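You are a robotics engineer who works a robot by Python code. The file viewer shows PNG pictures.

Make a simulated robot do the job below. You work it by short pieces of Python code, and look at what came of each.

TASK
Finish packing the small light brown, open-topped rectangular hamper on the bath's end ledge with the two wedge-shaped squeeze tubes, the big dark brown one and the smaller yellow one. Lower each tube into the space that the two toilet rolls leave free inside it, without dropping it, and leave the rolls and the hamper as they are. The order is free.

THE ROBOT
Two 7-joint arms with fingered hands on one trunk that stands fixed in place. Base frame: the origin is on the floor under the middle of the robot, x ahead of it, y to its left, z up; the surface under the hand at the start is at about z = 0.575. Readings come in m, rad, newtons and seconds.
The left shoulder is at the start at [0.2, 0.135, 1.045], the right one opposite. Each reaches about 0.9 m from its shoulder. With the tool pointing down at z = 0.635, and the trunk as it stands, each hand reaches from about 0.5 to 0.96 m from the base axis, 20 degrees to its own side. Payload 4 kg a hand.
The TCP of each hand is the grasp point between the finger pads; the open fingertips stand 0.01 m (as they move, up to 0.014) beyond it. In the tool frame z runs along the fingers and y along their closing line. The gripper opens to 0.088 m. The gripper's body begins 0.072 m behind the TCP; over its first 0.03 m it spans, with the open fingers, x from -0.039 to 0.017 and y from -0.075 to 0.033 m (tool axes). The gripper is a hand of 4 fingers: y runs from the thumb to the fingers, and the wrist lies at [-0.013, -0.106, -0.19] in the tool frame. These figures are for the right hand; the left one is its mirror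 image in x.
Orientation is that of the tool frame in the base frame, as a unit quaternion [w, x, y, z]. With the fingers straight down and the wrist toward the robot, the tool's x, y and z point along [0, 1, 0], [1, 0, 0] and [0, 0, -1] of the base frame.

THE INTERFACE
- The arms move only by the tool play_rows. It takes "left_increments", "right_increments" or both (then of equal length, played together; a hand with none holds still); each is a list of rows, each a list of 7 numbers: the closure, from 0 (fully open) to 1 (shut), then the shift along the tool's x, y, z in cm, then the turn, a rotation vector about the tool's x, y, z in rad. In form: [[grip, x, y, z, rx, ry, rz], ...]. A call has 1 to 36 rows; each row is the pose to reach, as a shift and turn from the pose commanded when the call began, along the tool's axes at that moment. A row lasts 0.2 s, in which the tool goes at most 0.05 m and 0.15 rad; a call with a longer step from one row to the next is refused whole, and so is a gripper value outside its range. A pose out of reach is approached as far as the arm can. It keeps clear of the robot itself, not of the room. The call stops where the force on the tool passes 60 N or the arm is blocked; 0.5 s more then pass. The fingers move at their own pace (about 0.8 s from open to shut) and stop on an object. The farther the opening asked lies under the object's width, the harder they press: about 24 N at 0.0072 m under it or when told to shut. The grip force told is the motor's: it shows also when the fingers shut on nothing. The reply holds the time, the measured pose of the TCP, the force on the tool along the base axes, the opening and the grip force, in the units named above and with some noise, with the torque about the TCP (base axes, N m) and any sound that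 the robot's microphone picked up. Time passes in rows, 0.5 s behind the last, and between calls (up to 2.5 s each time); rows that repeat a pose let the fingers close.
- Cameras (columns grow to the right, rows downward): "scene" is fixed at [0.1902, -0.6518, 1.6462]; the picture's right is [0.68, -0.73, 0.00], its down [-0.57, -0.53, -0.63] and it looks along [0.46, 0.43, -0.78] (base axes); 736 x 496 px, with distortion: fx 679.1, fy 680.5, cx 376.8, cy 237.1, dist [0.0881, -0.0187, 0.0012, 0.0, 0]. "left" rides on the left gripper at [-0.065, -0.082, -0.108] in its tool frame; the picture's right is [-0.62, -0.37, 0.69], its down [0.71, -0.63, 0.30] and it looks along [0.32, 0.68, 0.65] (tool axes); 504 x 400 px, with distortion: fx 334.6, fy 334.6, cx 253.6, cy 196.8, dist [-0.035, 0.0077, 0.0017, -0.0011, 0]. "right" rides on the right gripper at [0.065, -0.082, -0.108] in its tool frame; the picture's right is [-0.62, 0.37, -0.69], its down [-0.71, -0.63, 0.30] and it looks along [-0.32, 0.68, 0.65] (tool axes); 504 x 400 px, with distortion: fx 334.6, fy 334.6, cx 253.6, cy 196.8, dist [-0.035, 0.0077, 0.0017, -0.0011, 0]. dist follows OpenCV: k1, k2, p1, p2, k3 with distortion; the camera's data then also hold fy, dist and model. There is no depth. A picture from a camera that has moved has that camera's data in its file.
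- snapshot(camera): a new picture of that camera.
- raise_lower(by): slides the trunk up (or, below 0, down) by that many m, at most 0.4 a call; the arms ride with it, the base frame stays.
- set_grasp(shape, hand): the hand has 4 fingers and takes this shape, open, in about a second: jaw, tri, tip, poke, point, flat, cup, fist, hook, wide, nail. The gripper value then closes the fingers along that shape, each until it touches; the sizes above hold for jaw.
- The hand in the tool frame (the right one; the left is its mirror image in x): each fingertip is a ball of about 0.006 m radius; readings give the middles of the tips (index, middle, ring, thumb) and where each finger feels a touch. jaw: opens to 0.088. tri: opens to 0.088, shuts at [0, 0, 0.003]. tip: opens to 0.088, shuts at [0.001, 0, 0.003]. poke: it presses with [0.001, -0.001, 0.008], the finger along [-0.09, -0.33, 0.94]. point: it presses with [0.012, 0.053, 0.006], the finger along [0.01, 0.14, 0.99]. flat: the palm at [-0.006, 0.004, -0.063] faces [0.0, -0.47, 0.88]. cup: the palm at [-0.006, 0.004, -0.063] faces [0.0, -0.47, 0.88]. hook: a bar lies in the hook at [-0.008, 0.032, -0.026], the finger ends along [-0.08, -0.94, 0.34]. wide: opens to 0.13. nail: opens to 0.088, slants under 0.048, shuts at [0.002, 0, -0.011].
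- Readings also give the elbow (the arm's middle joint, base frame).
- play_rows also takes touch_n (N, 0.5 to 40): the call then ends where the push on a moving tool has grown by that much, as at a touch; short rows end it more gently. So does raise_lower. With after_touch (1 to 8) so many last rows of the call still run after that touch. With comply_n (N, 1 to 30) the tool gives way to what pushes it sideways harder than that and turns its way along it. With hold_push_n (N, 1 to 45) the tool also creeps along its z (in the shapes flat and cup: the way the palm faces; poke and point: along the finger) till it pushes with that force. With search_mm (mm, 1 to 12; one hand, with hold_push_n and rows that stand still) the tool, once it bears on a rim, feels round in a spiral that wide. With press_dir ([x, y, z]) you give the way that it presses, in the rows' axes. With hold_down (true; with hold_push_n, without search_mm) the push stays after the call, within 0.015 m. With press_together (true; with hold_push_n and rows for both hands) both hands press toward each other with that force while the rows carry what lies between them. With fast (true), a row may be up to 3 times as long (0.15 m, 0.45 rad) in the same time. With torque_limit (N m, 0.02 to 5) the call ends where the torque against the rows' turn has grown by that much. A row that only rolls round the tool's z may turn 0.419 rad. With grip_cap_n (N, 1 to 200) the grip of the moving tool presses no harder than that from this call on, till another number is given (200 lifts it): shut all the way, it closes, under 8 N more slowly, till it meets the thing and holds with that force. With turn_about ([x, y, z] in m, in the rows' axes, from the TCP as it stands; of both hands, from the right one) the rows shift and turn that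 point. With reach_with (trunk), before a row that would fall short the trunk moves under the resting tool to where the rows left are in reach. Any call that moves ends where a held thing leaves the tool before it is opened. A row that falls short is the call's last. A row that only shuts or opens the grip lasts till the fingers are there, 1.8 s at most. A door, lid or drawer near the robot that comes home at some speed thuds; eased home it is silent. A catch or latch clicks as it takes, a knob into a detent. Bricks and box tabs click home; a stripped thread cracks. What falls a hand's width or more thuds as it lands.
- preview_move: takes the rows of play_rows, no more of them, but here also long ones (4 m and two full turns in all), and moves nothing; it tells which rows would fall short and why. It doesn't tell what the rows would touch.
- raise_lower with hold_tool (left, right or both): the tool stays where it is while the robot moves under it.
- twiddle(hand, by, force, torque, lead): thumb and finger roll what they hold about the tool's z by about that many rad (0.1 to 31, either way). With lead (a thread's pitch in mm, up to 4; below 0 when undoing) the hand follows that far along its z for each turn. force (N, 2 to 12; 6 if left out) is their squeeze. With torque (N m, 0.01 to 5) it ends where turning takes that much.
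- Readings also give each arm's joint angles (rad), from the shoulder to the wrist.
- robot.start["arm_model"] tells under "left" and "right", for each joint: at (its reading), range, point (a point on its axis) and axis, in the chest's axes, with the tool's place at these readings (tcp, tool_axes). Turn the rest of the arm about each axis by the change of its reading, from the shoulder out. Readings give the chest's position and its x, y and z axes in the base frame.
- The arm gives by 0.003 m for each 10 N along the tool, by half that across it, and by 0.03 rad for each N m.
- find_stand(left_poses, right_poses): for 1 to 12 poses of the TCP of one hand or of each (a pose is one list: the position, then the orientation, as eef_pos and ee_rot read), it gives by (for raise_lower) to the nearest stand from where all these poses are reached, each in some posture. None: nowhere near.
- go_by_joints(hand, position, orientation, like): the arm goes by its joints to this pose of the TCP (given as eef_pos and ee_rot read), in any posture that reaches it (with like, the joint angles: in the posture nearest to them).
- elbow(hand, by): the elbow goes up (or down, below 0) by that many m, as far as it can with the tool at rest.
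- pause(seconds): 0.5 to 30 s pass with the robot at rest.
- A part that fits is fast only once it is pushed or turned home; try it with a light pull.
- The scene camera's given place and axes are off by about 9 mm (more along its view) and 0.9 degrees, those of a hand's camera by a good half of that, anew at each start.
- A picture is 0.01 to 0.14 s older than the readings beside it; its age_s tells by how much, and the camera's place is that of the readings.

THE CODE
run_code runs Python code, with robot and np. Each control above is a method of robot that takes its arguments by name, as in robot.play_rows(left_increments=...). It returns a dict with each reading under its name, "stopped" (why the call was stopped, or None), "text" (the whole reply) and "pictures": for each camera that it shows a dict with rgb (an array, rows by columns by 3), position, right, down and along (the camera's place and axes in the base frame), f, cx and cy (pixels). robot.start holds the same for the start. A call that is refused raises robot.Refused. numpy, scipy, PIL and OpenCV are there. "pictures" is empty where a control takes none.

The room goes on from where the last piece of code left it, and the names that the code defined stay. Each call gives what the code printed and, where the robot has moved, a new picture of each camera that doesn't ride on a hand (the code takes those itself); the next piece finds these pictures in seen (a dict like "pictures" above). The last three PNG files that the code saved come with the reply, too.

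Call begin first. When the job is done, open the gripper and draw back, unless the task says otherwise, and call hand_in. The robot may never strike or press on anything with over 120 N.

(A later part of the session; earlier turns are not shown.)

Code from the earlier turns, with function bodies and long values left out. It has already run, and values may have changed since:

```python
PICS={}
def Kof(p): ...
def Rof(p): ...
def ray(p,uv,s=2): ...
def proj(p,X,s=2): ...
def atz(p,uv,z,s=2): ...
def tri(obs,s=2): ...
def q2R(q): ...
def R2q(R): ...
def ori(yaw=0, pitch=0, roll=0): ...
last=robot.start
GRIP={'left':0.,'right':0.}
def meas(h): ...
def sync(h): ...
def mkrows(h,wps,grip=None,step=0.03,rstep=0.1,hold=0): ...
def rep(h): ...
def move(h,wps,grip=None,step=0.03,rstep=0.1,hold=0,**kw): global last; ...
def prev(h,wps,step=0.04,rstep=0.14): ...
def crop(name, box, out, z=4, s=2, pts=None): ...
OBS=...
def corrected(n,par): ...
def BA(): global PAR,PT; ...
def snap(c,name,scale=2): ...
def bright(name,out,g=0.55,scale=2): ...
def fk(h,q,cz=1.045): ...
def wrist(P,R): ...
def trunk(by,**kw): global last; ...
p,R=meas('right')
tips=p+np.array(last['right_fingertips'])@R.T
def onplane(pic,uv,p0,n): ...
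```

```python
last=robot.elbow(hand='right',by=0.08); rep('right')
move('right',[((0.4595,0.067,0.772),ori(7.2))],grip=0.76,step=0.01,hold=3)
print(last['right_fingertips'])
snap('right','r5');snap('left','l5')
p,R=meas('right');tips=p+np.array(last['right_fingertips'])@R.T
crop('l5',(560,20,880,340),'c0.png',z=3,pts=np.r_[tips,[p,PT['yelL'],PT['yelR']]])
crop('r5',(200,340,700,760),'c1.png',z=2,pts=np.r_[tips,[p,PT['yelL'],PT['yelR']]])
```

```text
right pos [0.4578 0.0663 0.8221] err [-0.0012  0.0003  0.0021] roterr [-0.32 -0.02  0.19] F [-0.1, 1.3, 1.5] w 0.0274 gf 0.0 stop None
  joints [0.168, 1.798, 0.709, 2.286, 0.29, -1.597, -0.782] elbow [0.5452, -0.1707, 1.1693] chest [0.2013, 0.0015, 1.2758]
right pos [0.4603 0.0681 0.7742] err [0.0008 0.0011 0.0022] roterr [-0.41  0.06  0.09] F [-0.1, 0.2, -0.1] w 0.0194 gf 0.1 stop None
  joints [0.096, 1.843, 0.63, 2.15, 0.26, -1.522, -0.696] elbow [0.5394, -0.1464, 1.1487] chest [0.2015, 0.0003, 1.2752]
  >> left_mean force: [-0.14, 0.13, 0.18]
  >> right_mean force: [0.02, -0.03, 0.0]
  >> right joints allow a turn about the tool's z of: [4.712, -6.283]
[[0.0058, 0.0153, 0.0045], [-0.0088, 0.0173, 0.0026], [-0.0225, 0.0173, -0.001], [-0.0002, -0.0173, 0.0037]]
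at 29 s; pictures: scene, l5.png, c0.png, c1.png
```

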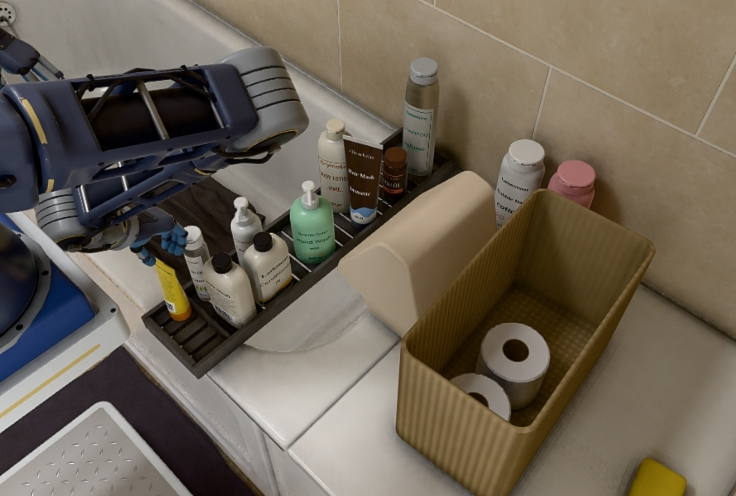

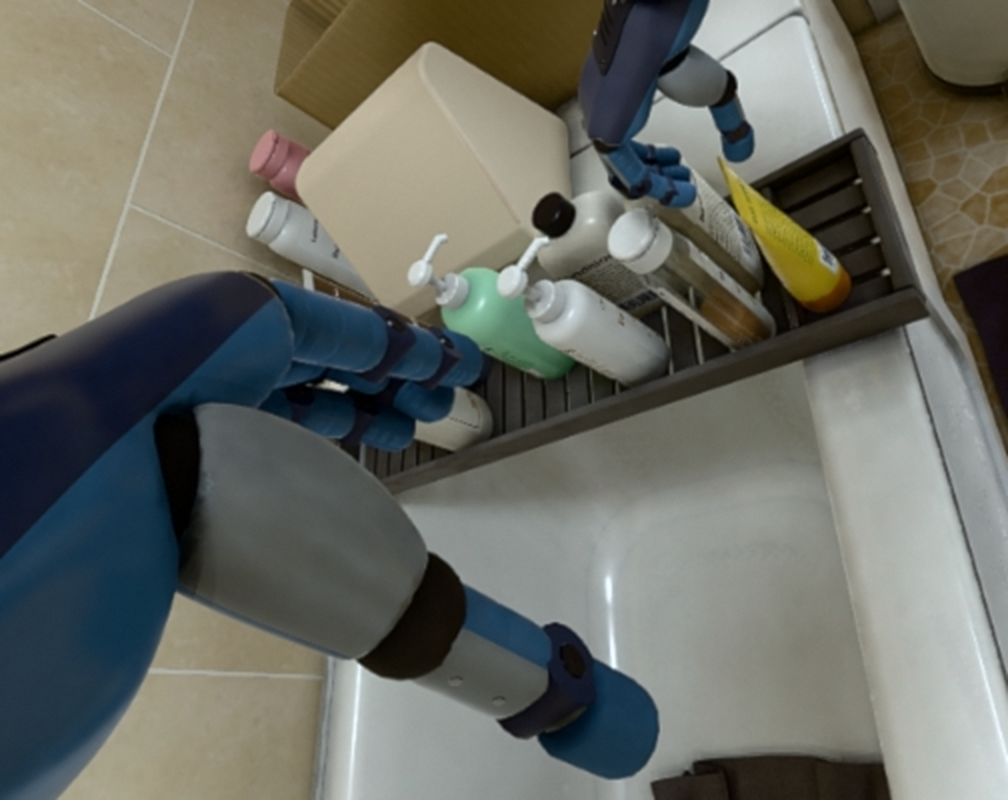

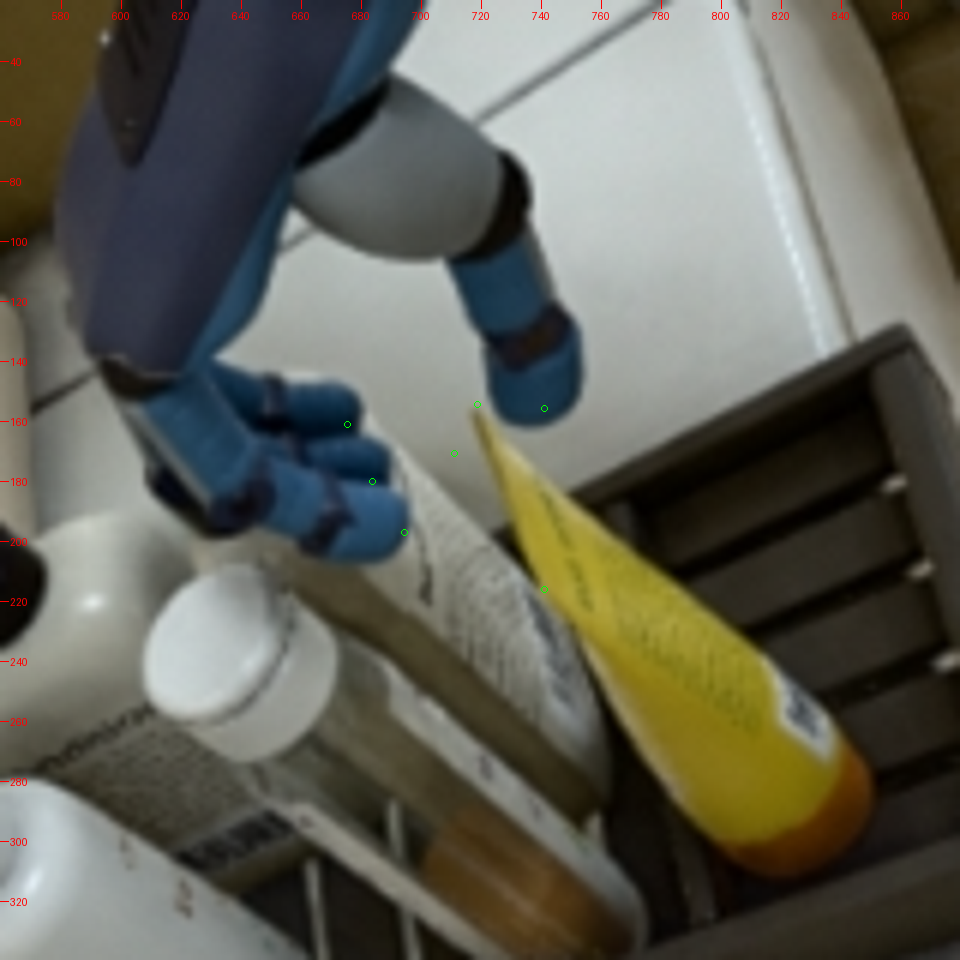

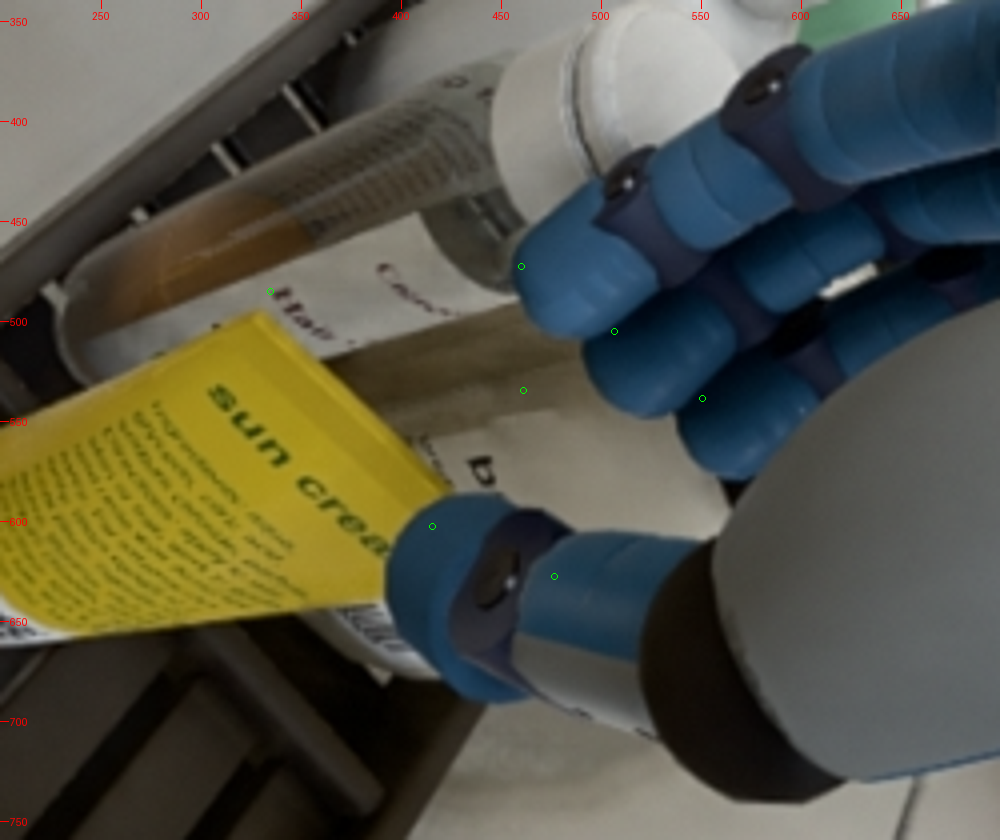

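```python
move('right',[((0.4585,0.066,0.746),ori(7.2))],step=0.005,hold=2,touch_n=3)
print(last['right_fingertips'])
snap('right','r6');snap('left','l6')
p,R=meas('right');tips=p+np.array(last['right_fingertips'])@R.T
crop('l6',(560,20,880,340),'c0.png',z=3,pts=np.r_[tips,[p,PT['yelL'],PT['yelR']]])
crop('r6',(200,340,700,760),'c1.png',z=2,pts=np.r_[tips,[p,PT['yelL'],PT['yelR']]])
```

```text
right pos [0.458  0.0664 0.7477] err [-0.0005  0.0004  0.0017] roterr [-0.41  0.06  0.09] F [0.4, -0.2, -0.8] w 0.0194 gf 0.1 stop None
  joints [0.038, 1.861, 0.574, 2.079, 0.248, -1.477, -0.627] elbow [0.5376, -0.1269, 1.1446] chest [0.2015, 0.0004, 1.2757]
  >> left_mean force: [0.03, 0.34, 0.05]
  >> right_mean force: [-0.54, -0.32, -0.15]
  >> right joints allow a turn about the tool's z of: [4.712, -1.745]
[[0.0058, 0.0153, 0.0045], [-0.0088, 0.0173, 0.0026], [-0.0225, 0.0173, -0.001], [-0.0002, -0.0173, 0.0037]]
at 30 s; pictures: scene, l6.png, c0.png, c1.png
```

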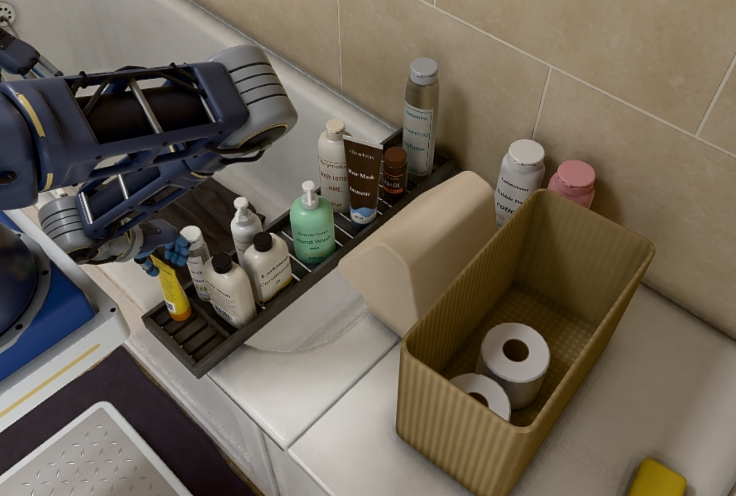

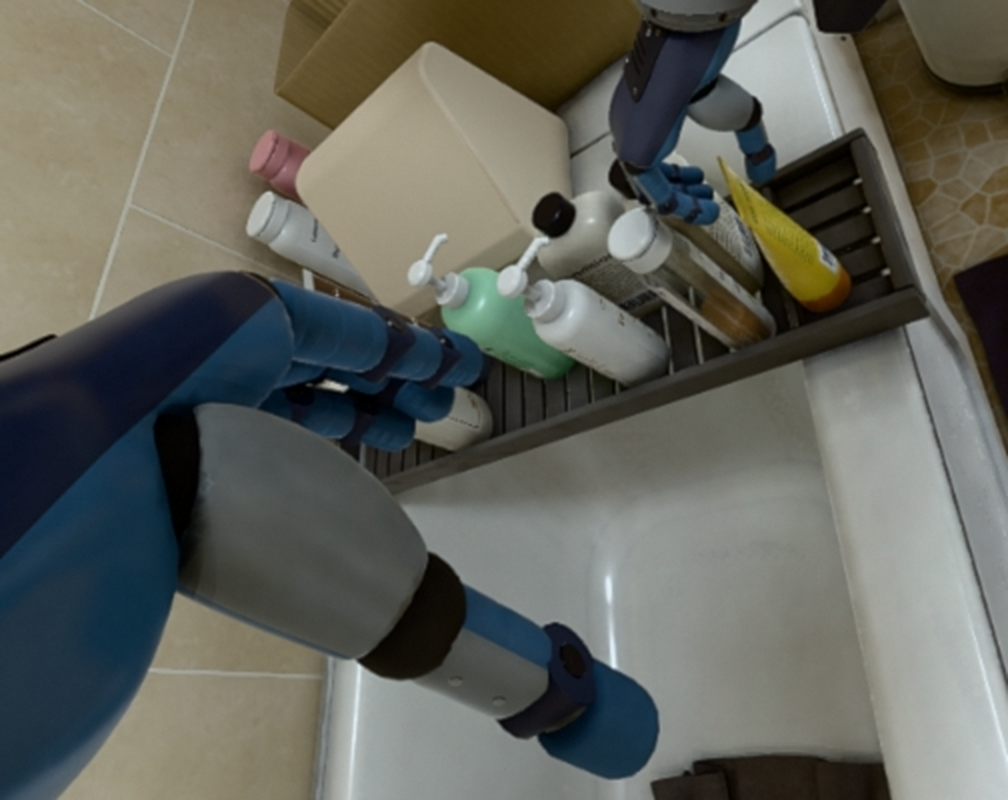

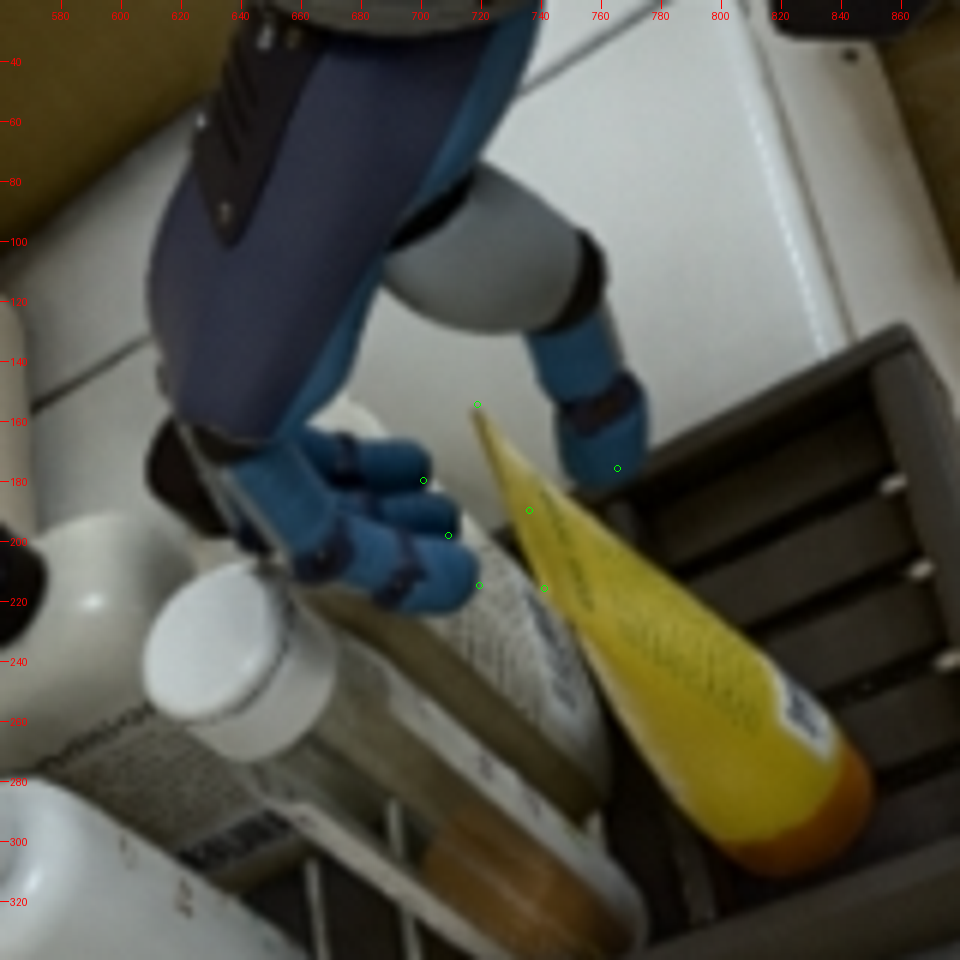

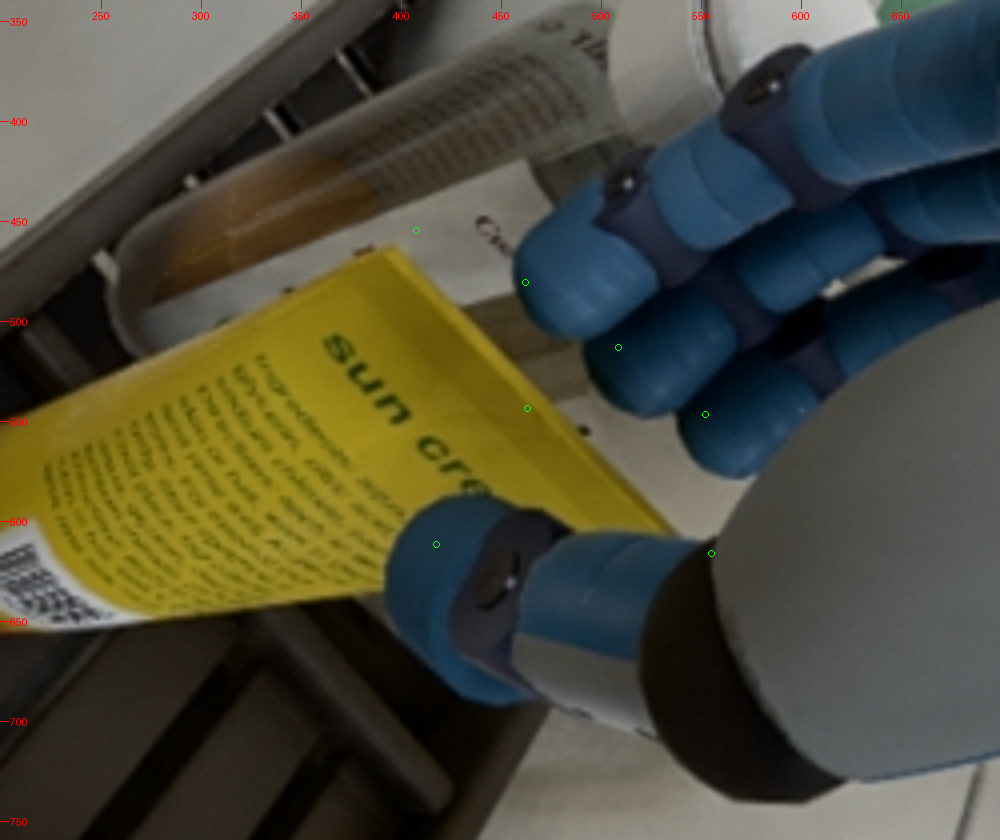

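```python
print([np.linalg.norm(atz(PICS['r4'],uv,0.764)-PT['hairoil']).round(4) for uv in [(395,425),(473,440),(425,383),(440,482)]])
move('right',[((0.4585,0.066,0.731),ori(7.2))],step=0.004,hold=2,touch_n=3)
snap('left','l7')
crop('l7',(560,20,880,340),'c0.png',z=3)
snap('right','r7')
crop('r7',(200,340,700,760),'c1.png',z=2)
```

```text
[np.float64(0.016), np.float64(0.0185), np.float64(0.017), np.float64(0.0184)]
right pos [0.4586 0.0661 0.732 ] err [0.0001 0.0001 0.001 ] roterr [-0.41  0.06  0.09] F [-0.1, 0.1, 0.1] w 0.0194 gf 0.0 stop None
  joints [0.005, 1.874, 0.546, 2.033, 0.244, -1.45, -0.59] elbow [0.536, -0.1196, 1.1354] chest [0.2015, 0.0004, 1.2752]
  >> left_mean force: [0.27, 0.03, 0.27]
  >> right_mean force: [0.23, -0.38, -0.34]
  >> right joints allow a turn about the tool's z of: [4.712, -1.745]
at 32 s; pictures: scene, c0.png, r7.png, c1.png
```

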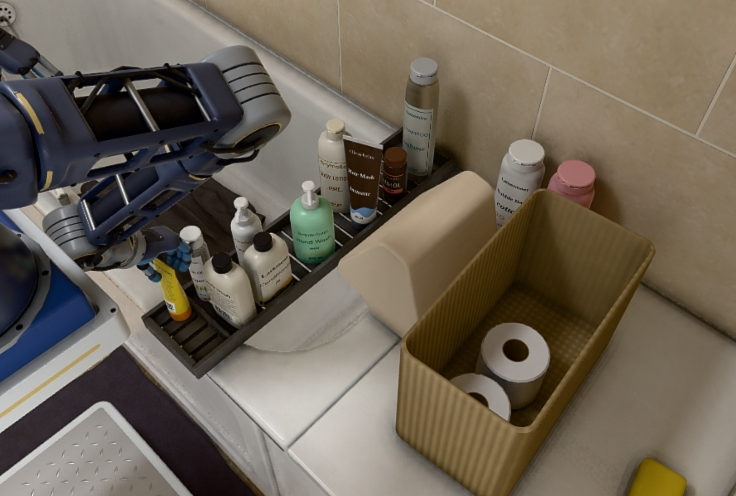

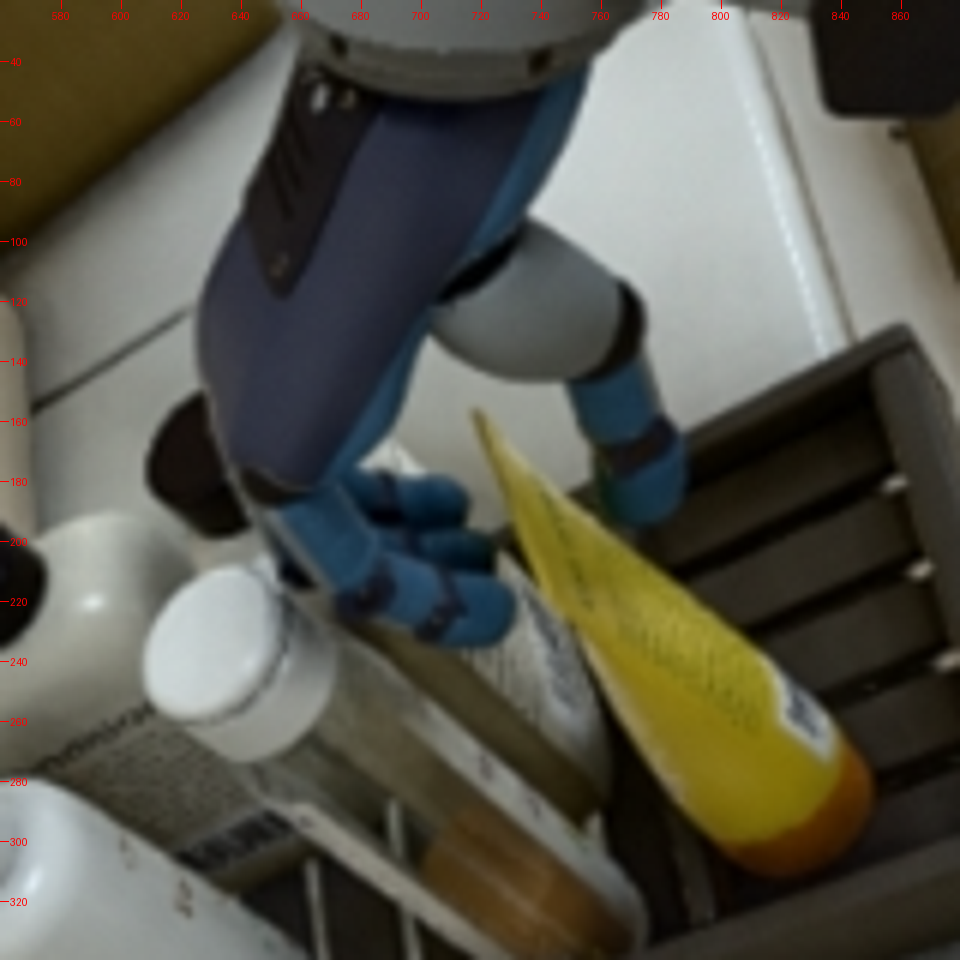

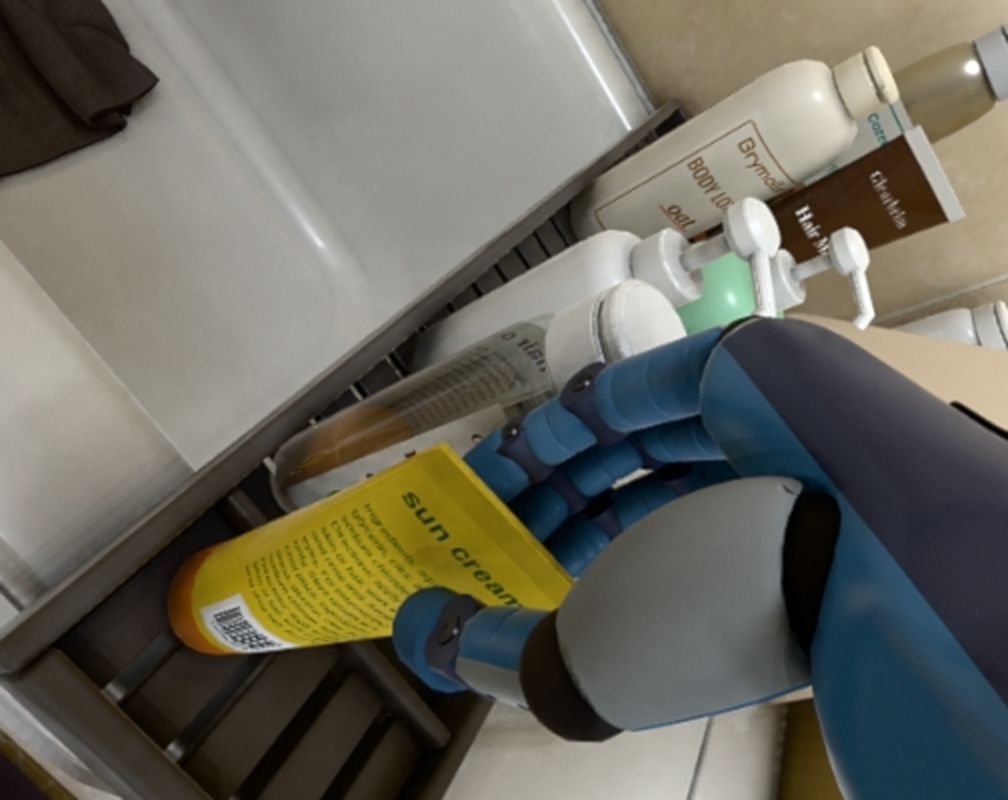

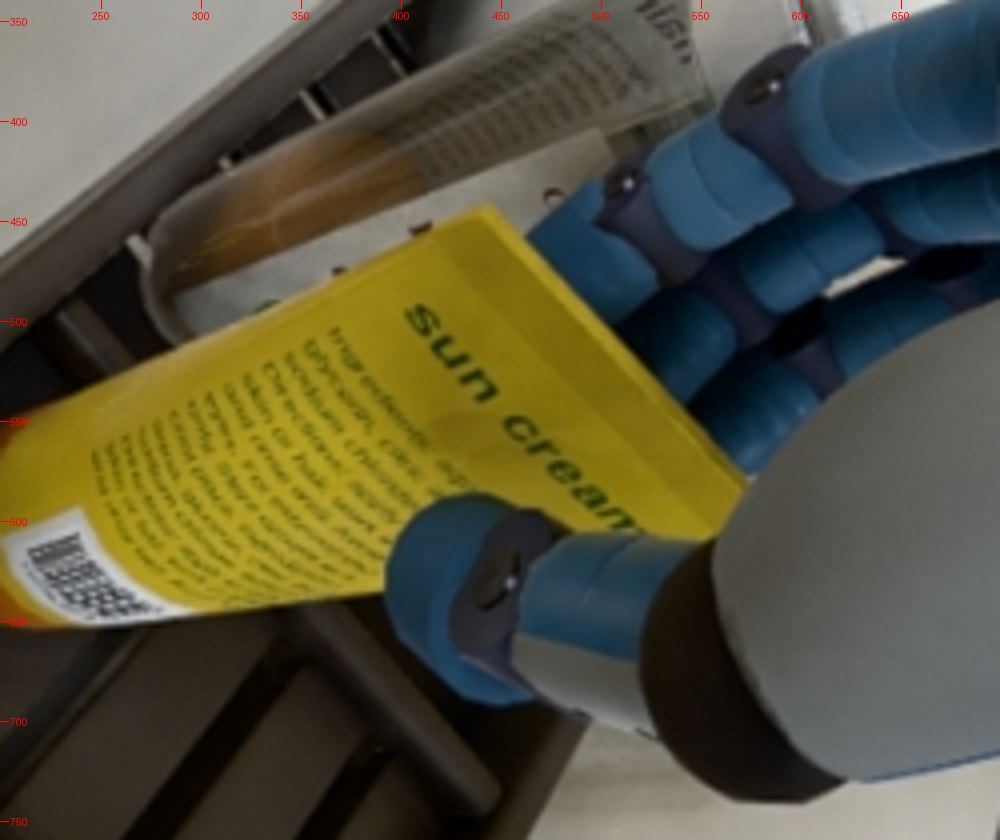

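```python
def grip(h,gs,**kw):
    global last
    last=robot.play_rows(**{h+'_increments':[[float(g),0,0,0,0,0,0] for g in gs]},**kw); GRIP[h]=gs[-1]; rep(h); print(last[h+'_fingertips'])
grip('right',[1,1,1],grip_cap_n=7)
print(last['text'])
snap('left','l8')
crop('l8',(560,20,880,340),'c0.png',z=3)
snap('right','r8')
```

```text
right pos [0.4587 0.0662 0.7323] err [0.0002 0.0002 0.0013] roterr [-0.41  0.06  0.09] F [0.9, -0.1, 2.2] w 0.0021 gf 7.1 stop None
  joints [0.007, 1.873, 0.546, 2.035, 0.244, -1.45, -0.59] elbow [0.536, -0.1196, 1.1354] chest [0.2014, 0.0004, 1.2752]
  >> left_mean force: [0.19, -0.32, -0.1]
  >> right_mean force: [0.05, 0.22, 0.61]
  >> right_touch: [[0.0052, 0.0037, 0.0049], [-0.0092, 0.0024, 0.0041], [-0.0223, -0.0011, 0.0008], [0.0004, -0.0054, 0.0039]]
  >> right joints allow a turn about the tool's z of: [4.712, -1.745]
[[0.005, 0.0082, 0.0037], [-0.0088, 0.0062, 0.0026], [-0.0241, 0.003, 0.0008], [-0.001, -0.0093, 0.0031]]
t: 33.9
left_eef_pos: [0.4478, 0.3031, 0.9507]
left_ee_rot: [-0.001, 0.966, 0.26, 0.0]
left_contact_force: [-0.1, 0.5, 0.0]
left_mean force: [0.19, -0.32, -0.1]
left_moment: [-0.02, -0.02, -0.03]
left_grip_width: 0.0876
left_grasp_force: 0.1
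left_shape: jaw
left_fingertips: [[-0.0051, 0.0491, 0.0024], [0.0091, 0.0502, 0.0028], [0.0232, 0.0495, 0.0006], [0.0002, -0.0504, 0.0001]]
left_joint angles: [1.155, 0.949, 0.262, 2.255, 0.991, 0.438, -3.016]
left_elbow: [0.3369, 0.4196, 1.455]
right_eef_pos: [0.4587, 0.0662, 0.7323]
right_ee_rot: [0.002, 0.661, 0.751, -0.003]
right_contact_force: [0.9, -0.1, 2.2]
right_mean force: [0.05, 0.22, 0.61]
right_moment: [0.02, 0.02, 0.0]
right_grip_width: 0.0021
right_grasp_force: 7.1
right_shape: jaw
right_fingertips: [[0.005, 0.0082, 0.0037], [-0.0088, 0.0062, 0.0026], [-0.0241, 0.003, 0.0008], [-0.001, -0.0093, 0.0031]]
right_touch: [[0.0052, 0.0037, 0.0049], [-0.0092, 0.0024, 0.0041], [-0.0223, -0.0011, 0.0008], [0.0004, -0.0054, 0.0039]]
right_joint angles: [0.007, 1.873, 0.546, 2.035, 0.244, -1.45, -0.59]
right_elbow: [0.536, -0.1196, 1.1354]
right joints allow a turn about the tool's z of: [4.712, -1.745]
trunk travel left (down, up): [-0.73, 0.04]
chest position: [0.2014, 0.0004, 1.2752]
chest axes: [[1.0, 0.0, -0.0014], [0.0, 1.0, -0.0005], [0.0014, 0.0005, 1.0]]
at 34 s; pictures: scene, l8.png, c0.png, r8.png
```

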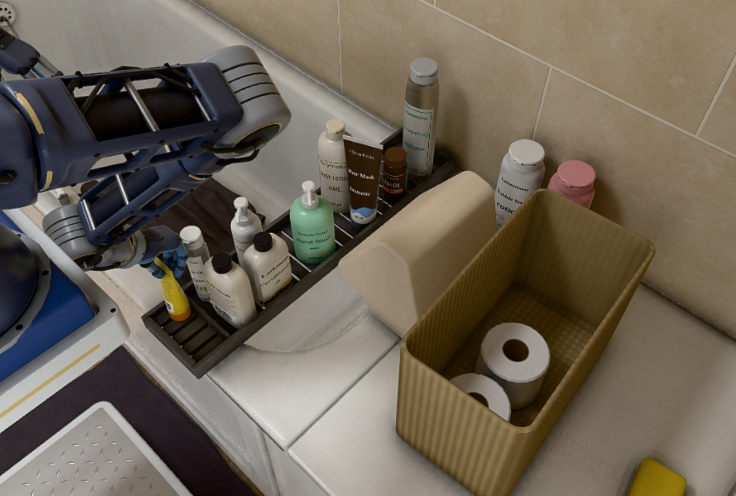

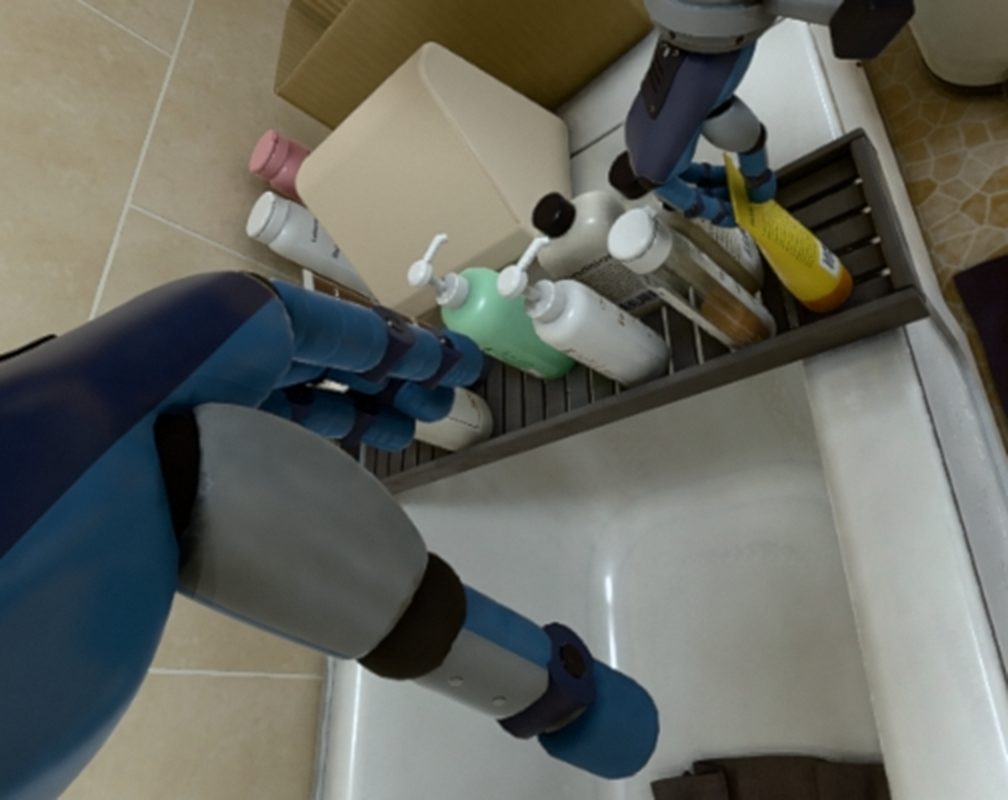

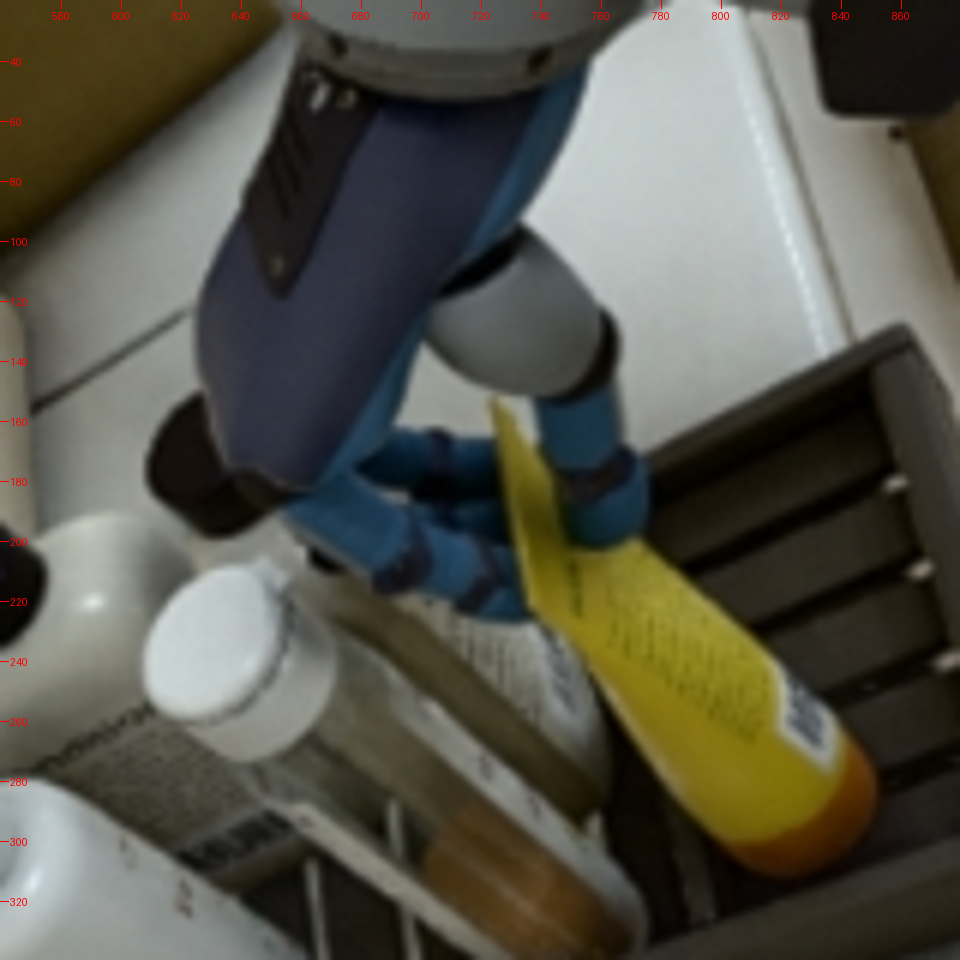

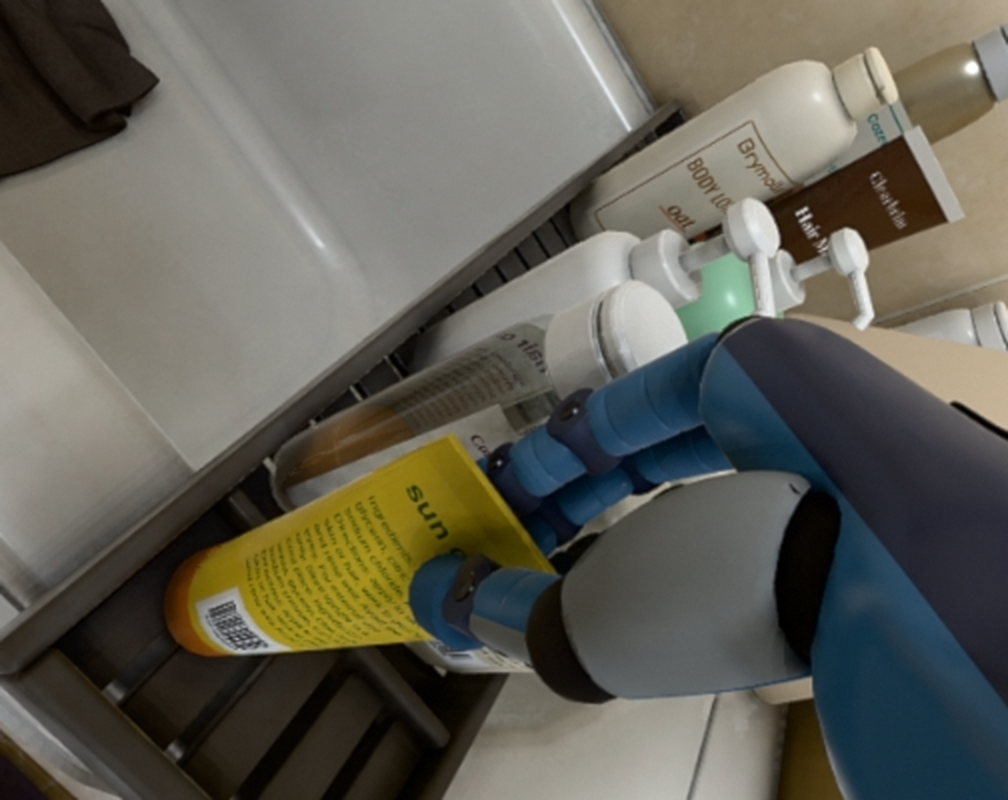

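```python
grip('right',[1,1,1],grip_cap_n=12)
move('right',[((0.4585,0.066,0.756),None)],step=0.004,hold=4)
snap('left','l9')
crop('l9',(560,20,880,340),'c0.png',z=3)
snap('right','r9')
```

```text
right pos [0.4586 0.066  0.7321] err [0.0001 0.     0.0011] roterr [-0.41  0.06  0.09] F [0.2, 0.6, 1.7] w 0.0022 gf 12.1 stop None
  joints [0.007, 1.874, 0.546, 2.035, 0.244, -1.45, -0.59] elbow [0.536, -0.1196, 1.1354] chest [0.2014, 0.0004, 1.2752]
  >> left_mean force: [-0.02, 0.11, 0.1]
  >> right_mean force: [-0.07, 0.0, 1.93]
  >> right_touch: [[0.005, 0.004, 0.004], [-0.008, 0.0018, 0.0029], [-0.0213, -0.0001, 0.0015], [-0.0002, -0.0049, 0.0028]]
  >> right joints allow a turn about the tool's z of: [4.712, -1.745]
[[0.0044, 0.0073, 0.0036], [-0.0095, 0.0056, 0.003], [-0.0231, 0.0038, 0.001], [-0.001, -0.0093, 0.0031]]
right pos [0.4571 0.0656 0.7567] err [-0.0014 -0.0004  0.0007] roterr [-0.41  0.06  0.09] F [-1.2, -0.8, -0.9] w 0.0021 gf 12.1 stop None
  joints [0.009, 1.826, 0.569, 2.105, 0.276, -1.48, -0.592] elbow [0.5393, -0.119, 1.1529] chest [0.2015, 0.0004, 1.2752]
  >> left_mean force: [-0.1, 0.2, 0.1]
  >> right_mean force: [-0.25, 0.41, -0.69]
  >> right_touch: [[0.0061, 0.0036, 0.0042], [-0.0073, 0.002, 0.0025], [-0.0222, -0.0013, 0.0012], [-0.0002, -0.0056, 0.0025]]
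  >> right joints allow a turn about the tool's z of: [4.712, -1.745]
at 37 s; pictures: scene, l9.png, c0.png, r9.png
```

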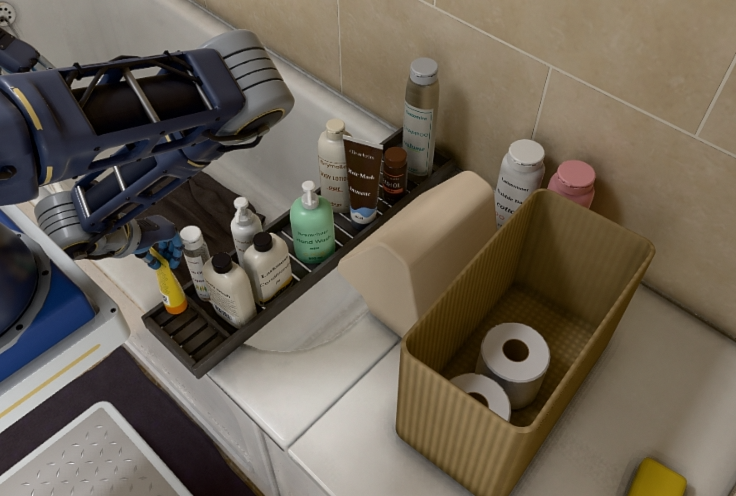

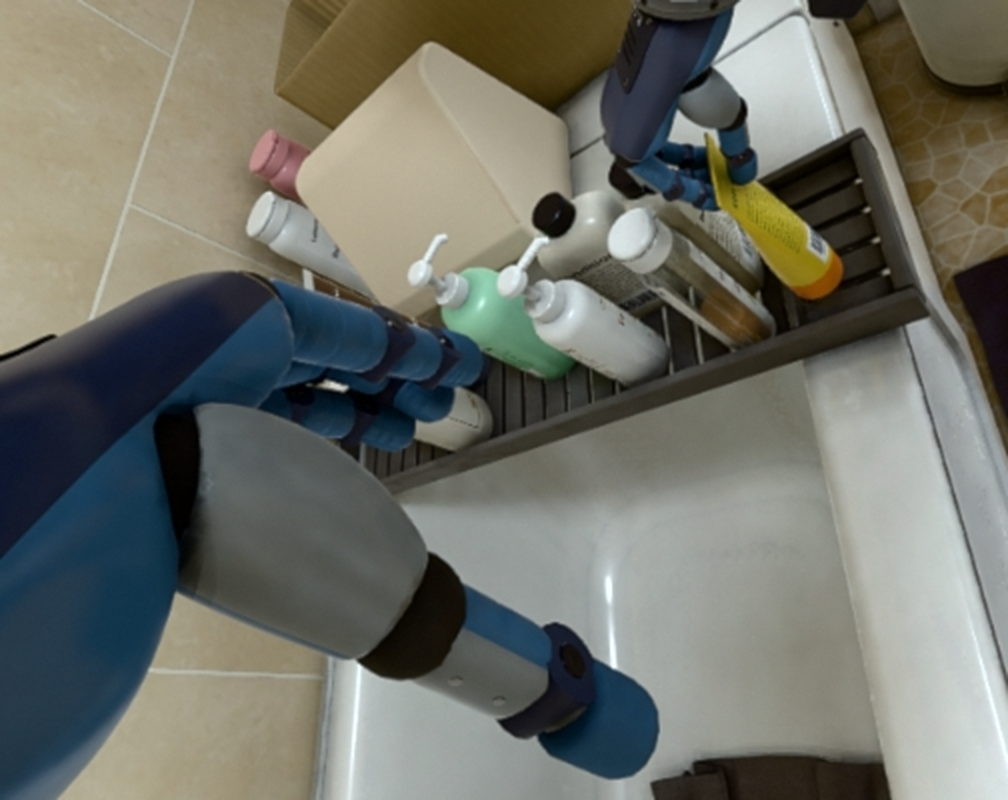

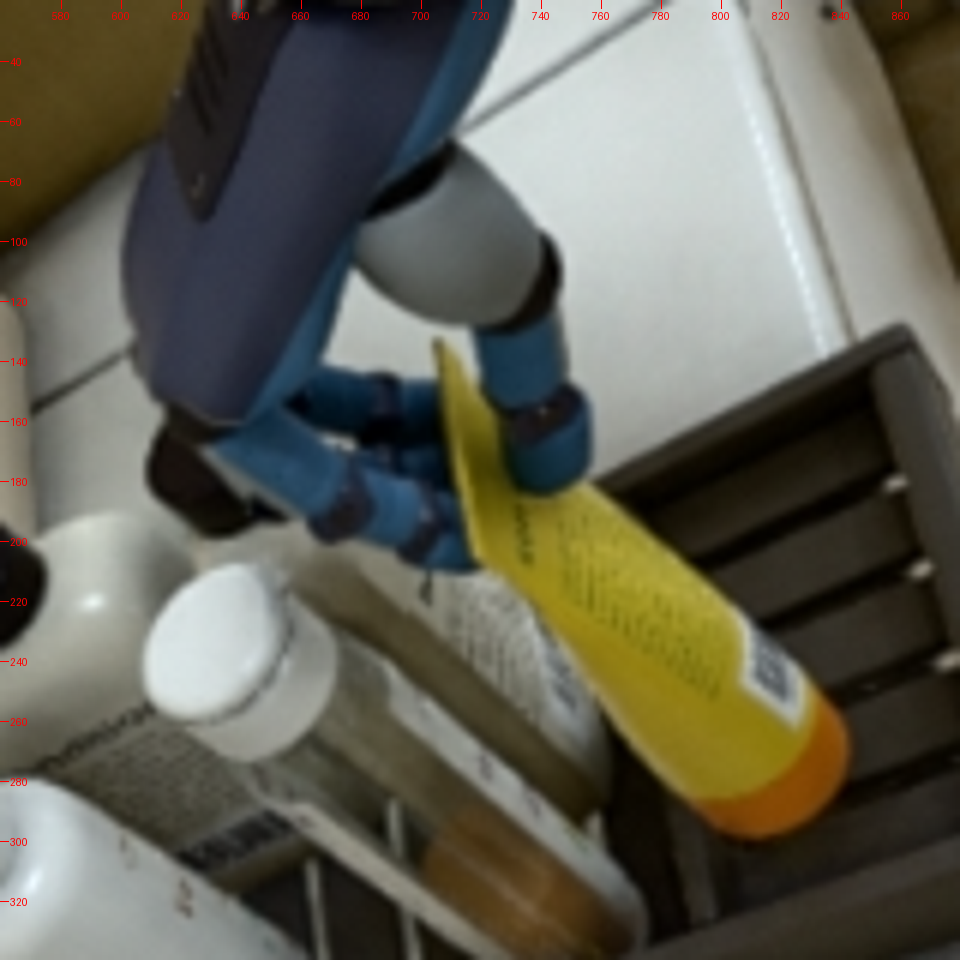

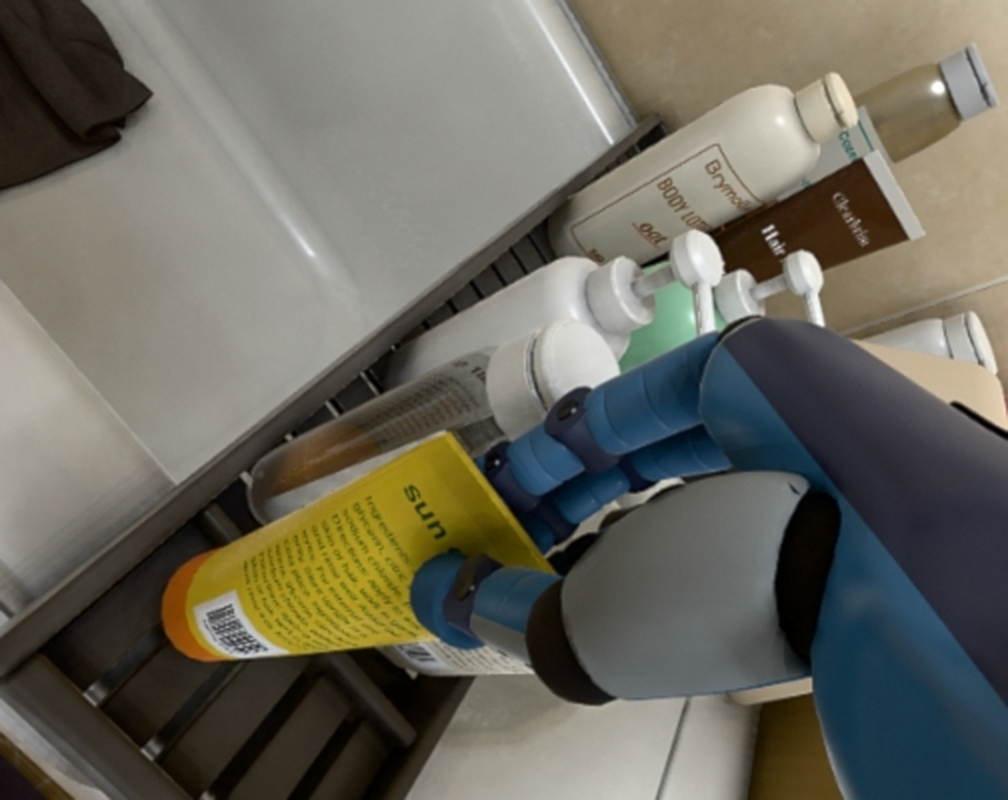

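```python
prev('right',[((0.4585,0.066,0.90),None)])
move('right',[((0.4585,0.066,0.89),None)],step=0.012,hold=1)
trunk(0.03)
snap('right','r10'); snap('left','l10')
prev('right',[((0.47,0.06,0.945),ori(7)),((0.60,-0.05,1.02),ori(0)),((0.75,-0.30,1.03),ori(-10)),((0.855,-0.47,1.03),ori(-15))])
```

```text
every row is in reach
right fingertips at the last pose, as now bent (base frame): [[0.464, 0.072, 0.897], [0.465, 0.058, 0.898], [0.464, 0.044, 0.9], [0.449, 0.065, 0.898]]
right pos [0.4577 0.0672 0.89  ] err [-0.0008  0.0012  0.    ] roterr [-0.41  0.06  0.09] F [0.7, 0.5, -1.0] w 0.0021 gf 12.1 stop None
  joints [0.065, 1.557, 0.757, 2.445, 0.496, -1.59, -0.62] elbow [0.5603, -0.1337, 1.255] chest [0.2015, 0.0004, 1.2757]
  >> right_touch: [[0.0062, 0.0041, 0.0034], [-0.0081, 0.0018, 0.003], [-0.0209, -0.0004, 0.0017], [0.0007, -0.0044, 0.0031]]
  >> right joints allow a turn about the tool's z of: [4.712, -6.283]
dz 0.028299999999999992
right pos [0.4592 0.0671 0.9187] err [0.0007 0.0011 0.0004] roterr [-0.41  0.06  0.09] F [0.3, 0.8, -0.7] w 0.0021 gf 11.9 stop None
  joints [0.072, 1.559, 0.763, 2.447, 0.496, -1.593, -0.627] elbow [0.5627, -0.1359, 1.2836] chest [0.2023, -0.0001, 1.304]
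  >> right_touch: [[0.0066, 0.0032, 0.0044], [-0.0078, 0.0014, 0.0034], [-0.0216, -0.0011, 0.001], [0.0, -0.0052, 0.0028]]
left [0.4476, 0.3021, 0.9804] [-0.4, 0.1, -0.8]
every row is in reach
right fingertips at the last pose, as now bent (base frame): [[0.863, -0.466, 1.029], [0.858, -0.48, 1.03], [0.851, -0.492, 1.033], [0.846, -0.467, 1.03]]
at 41 s; pictures: scene, r10.png, l10.png
```

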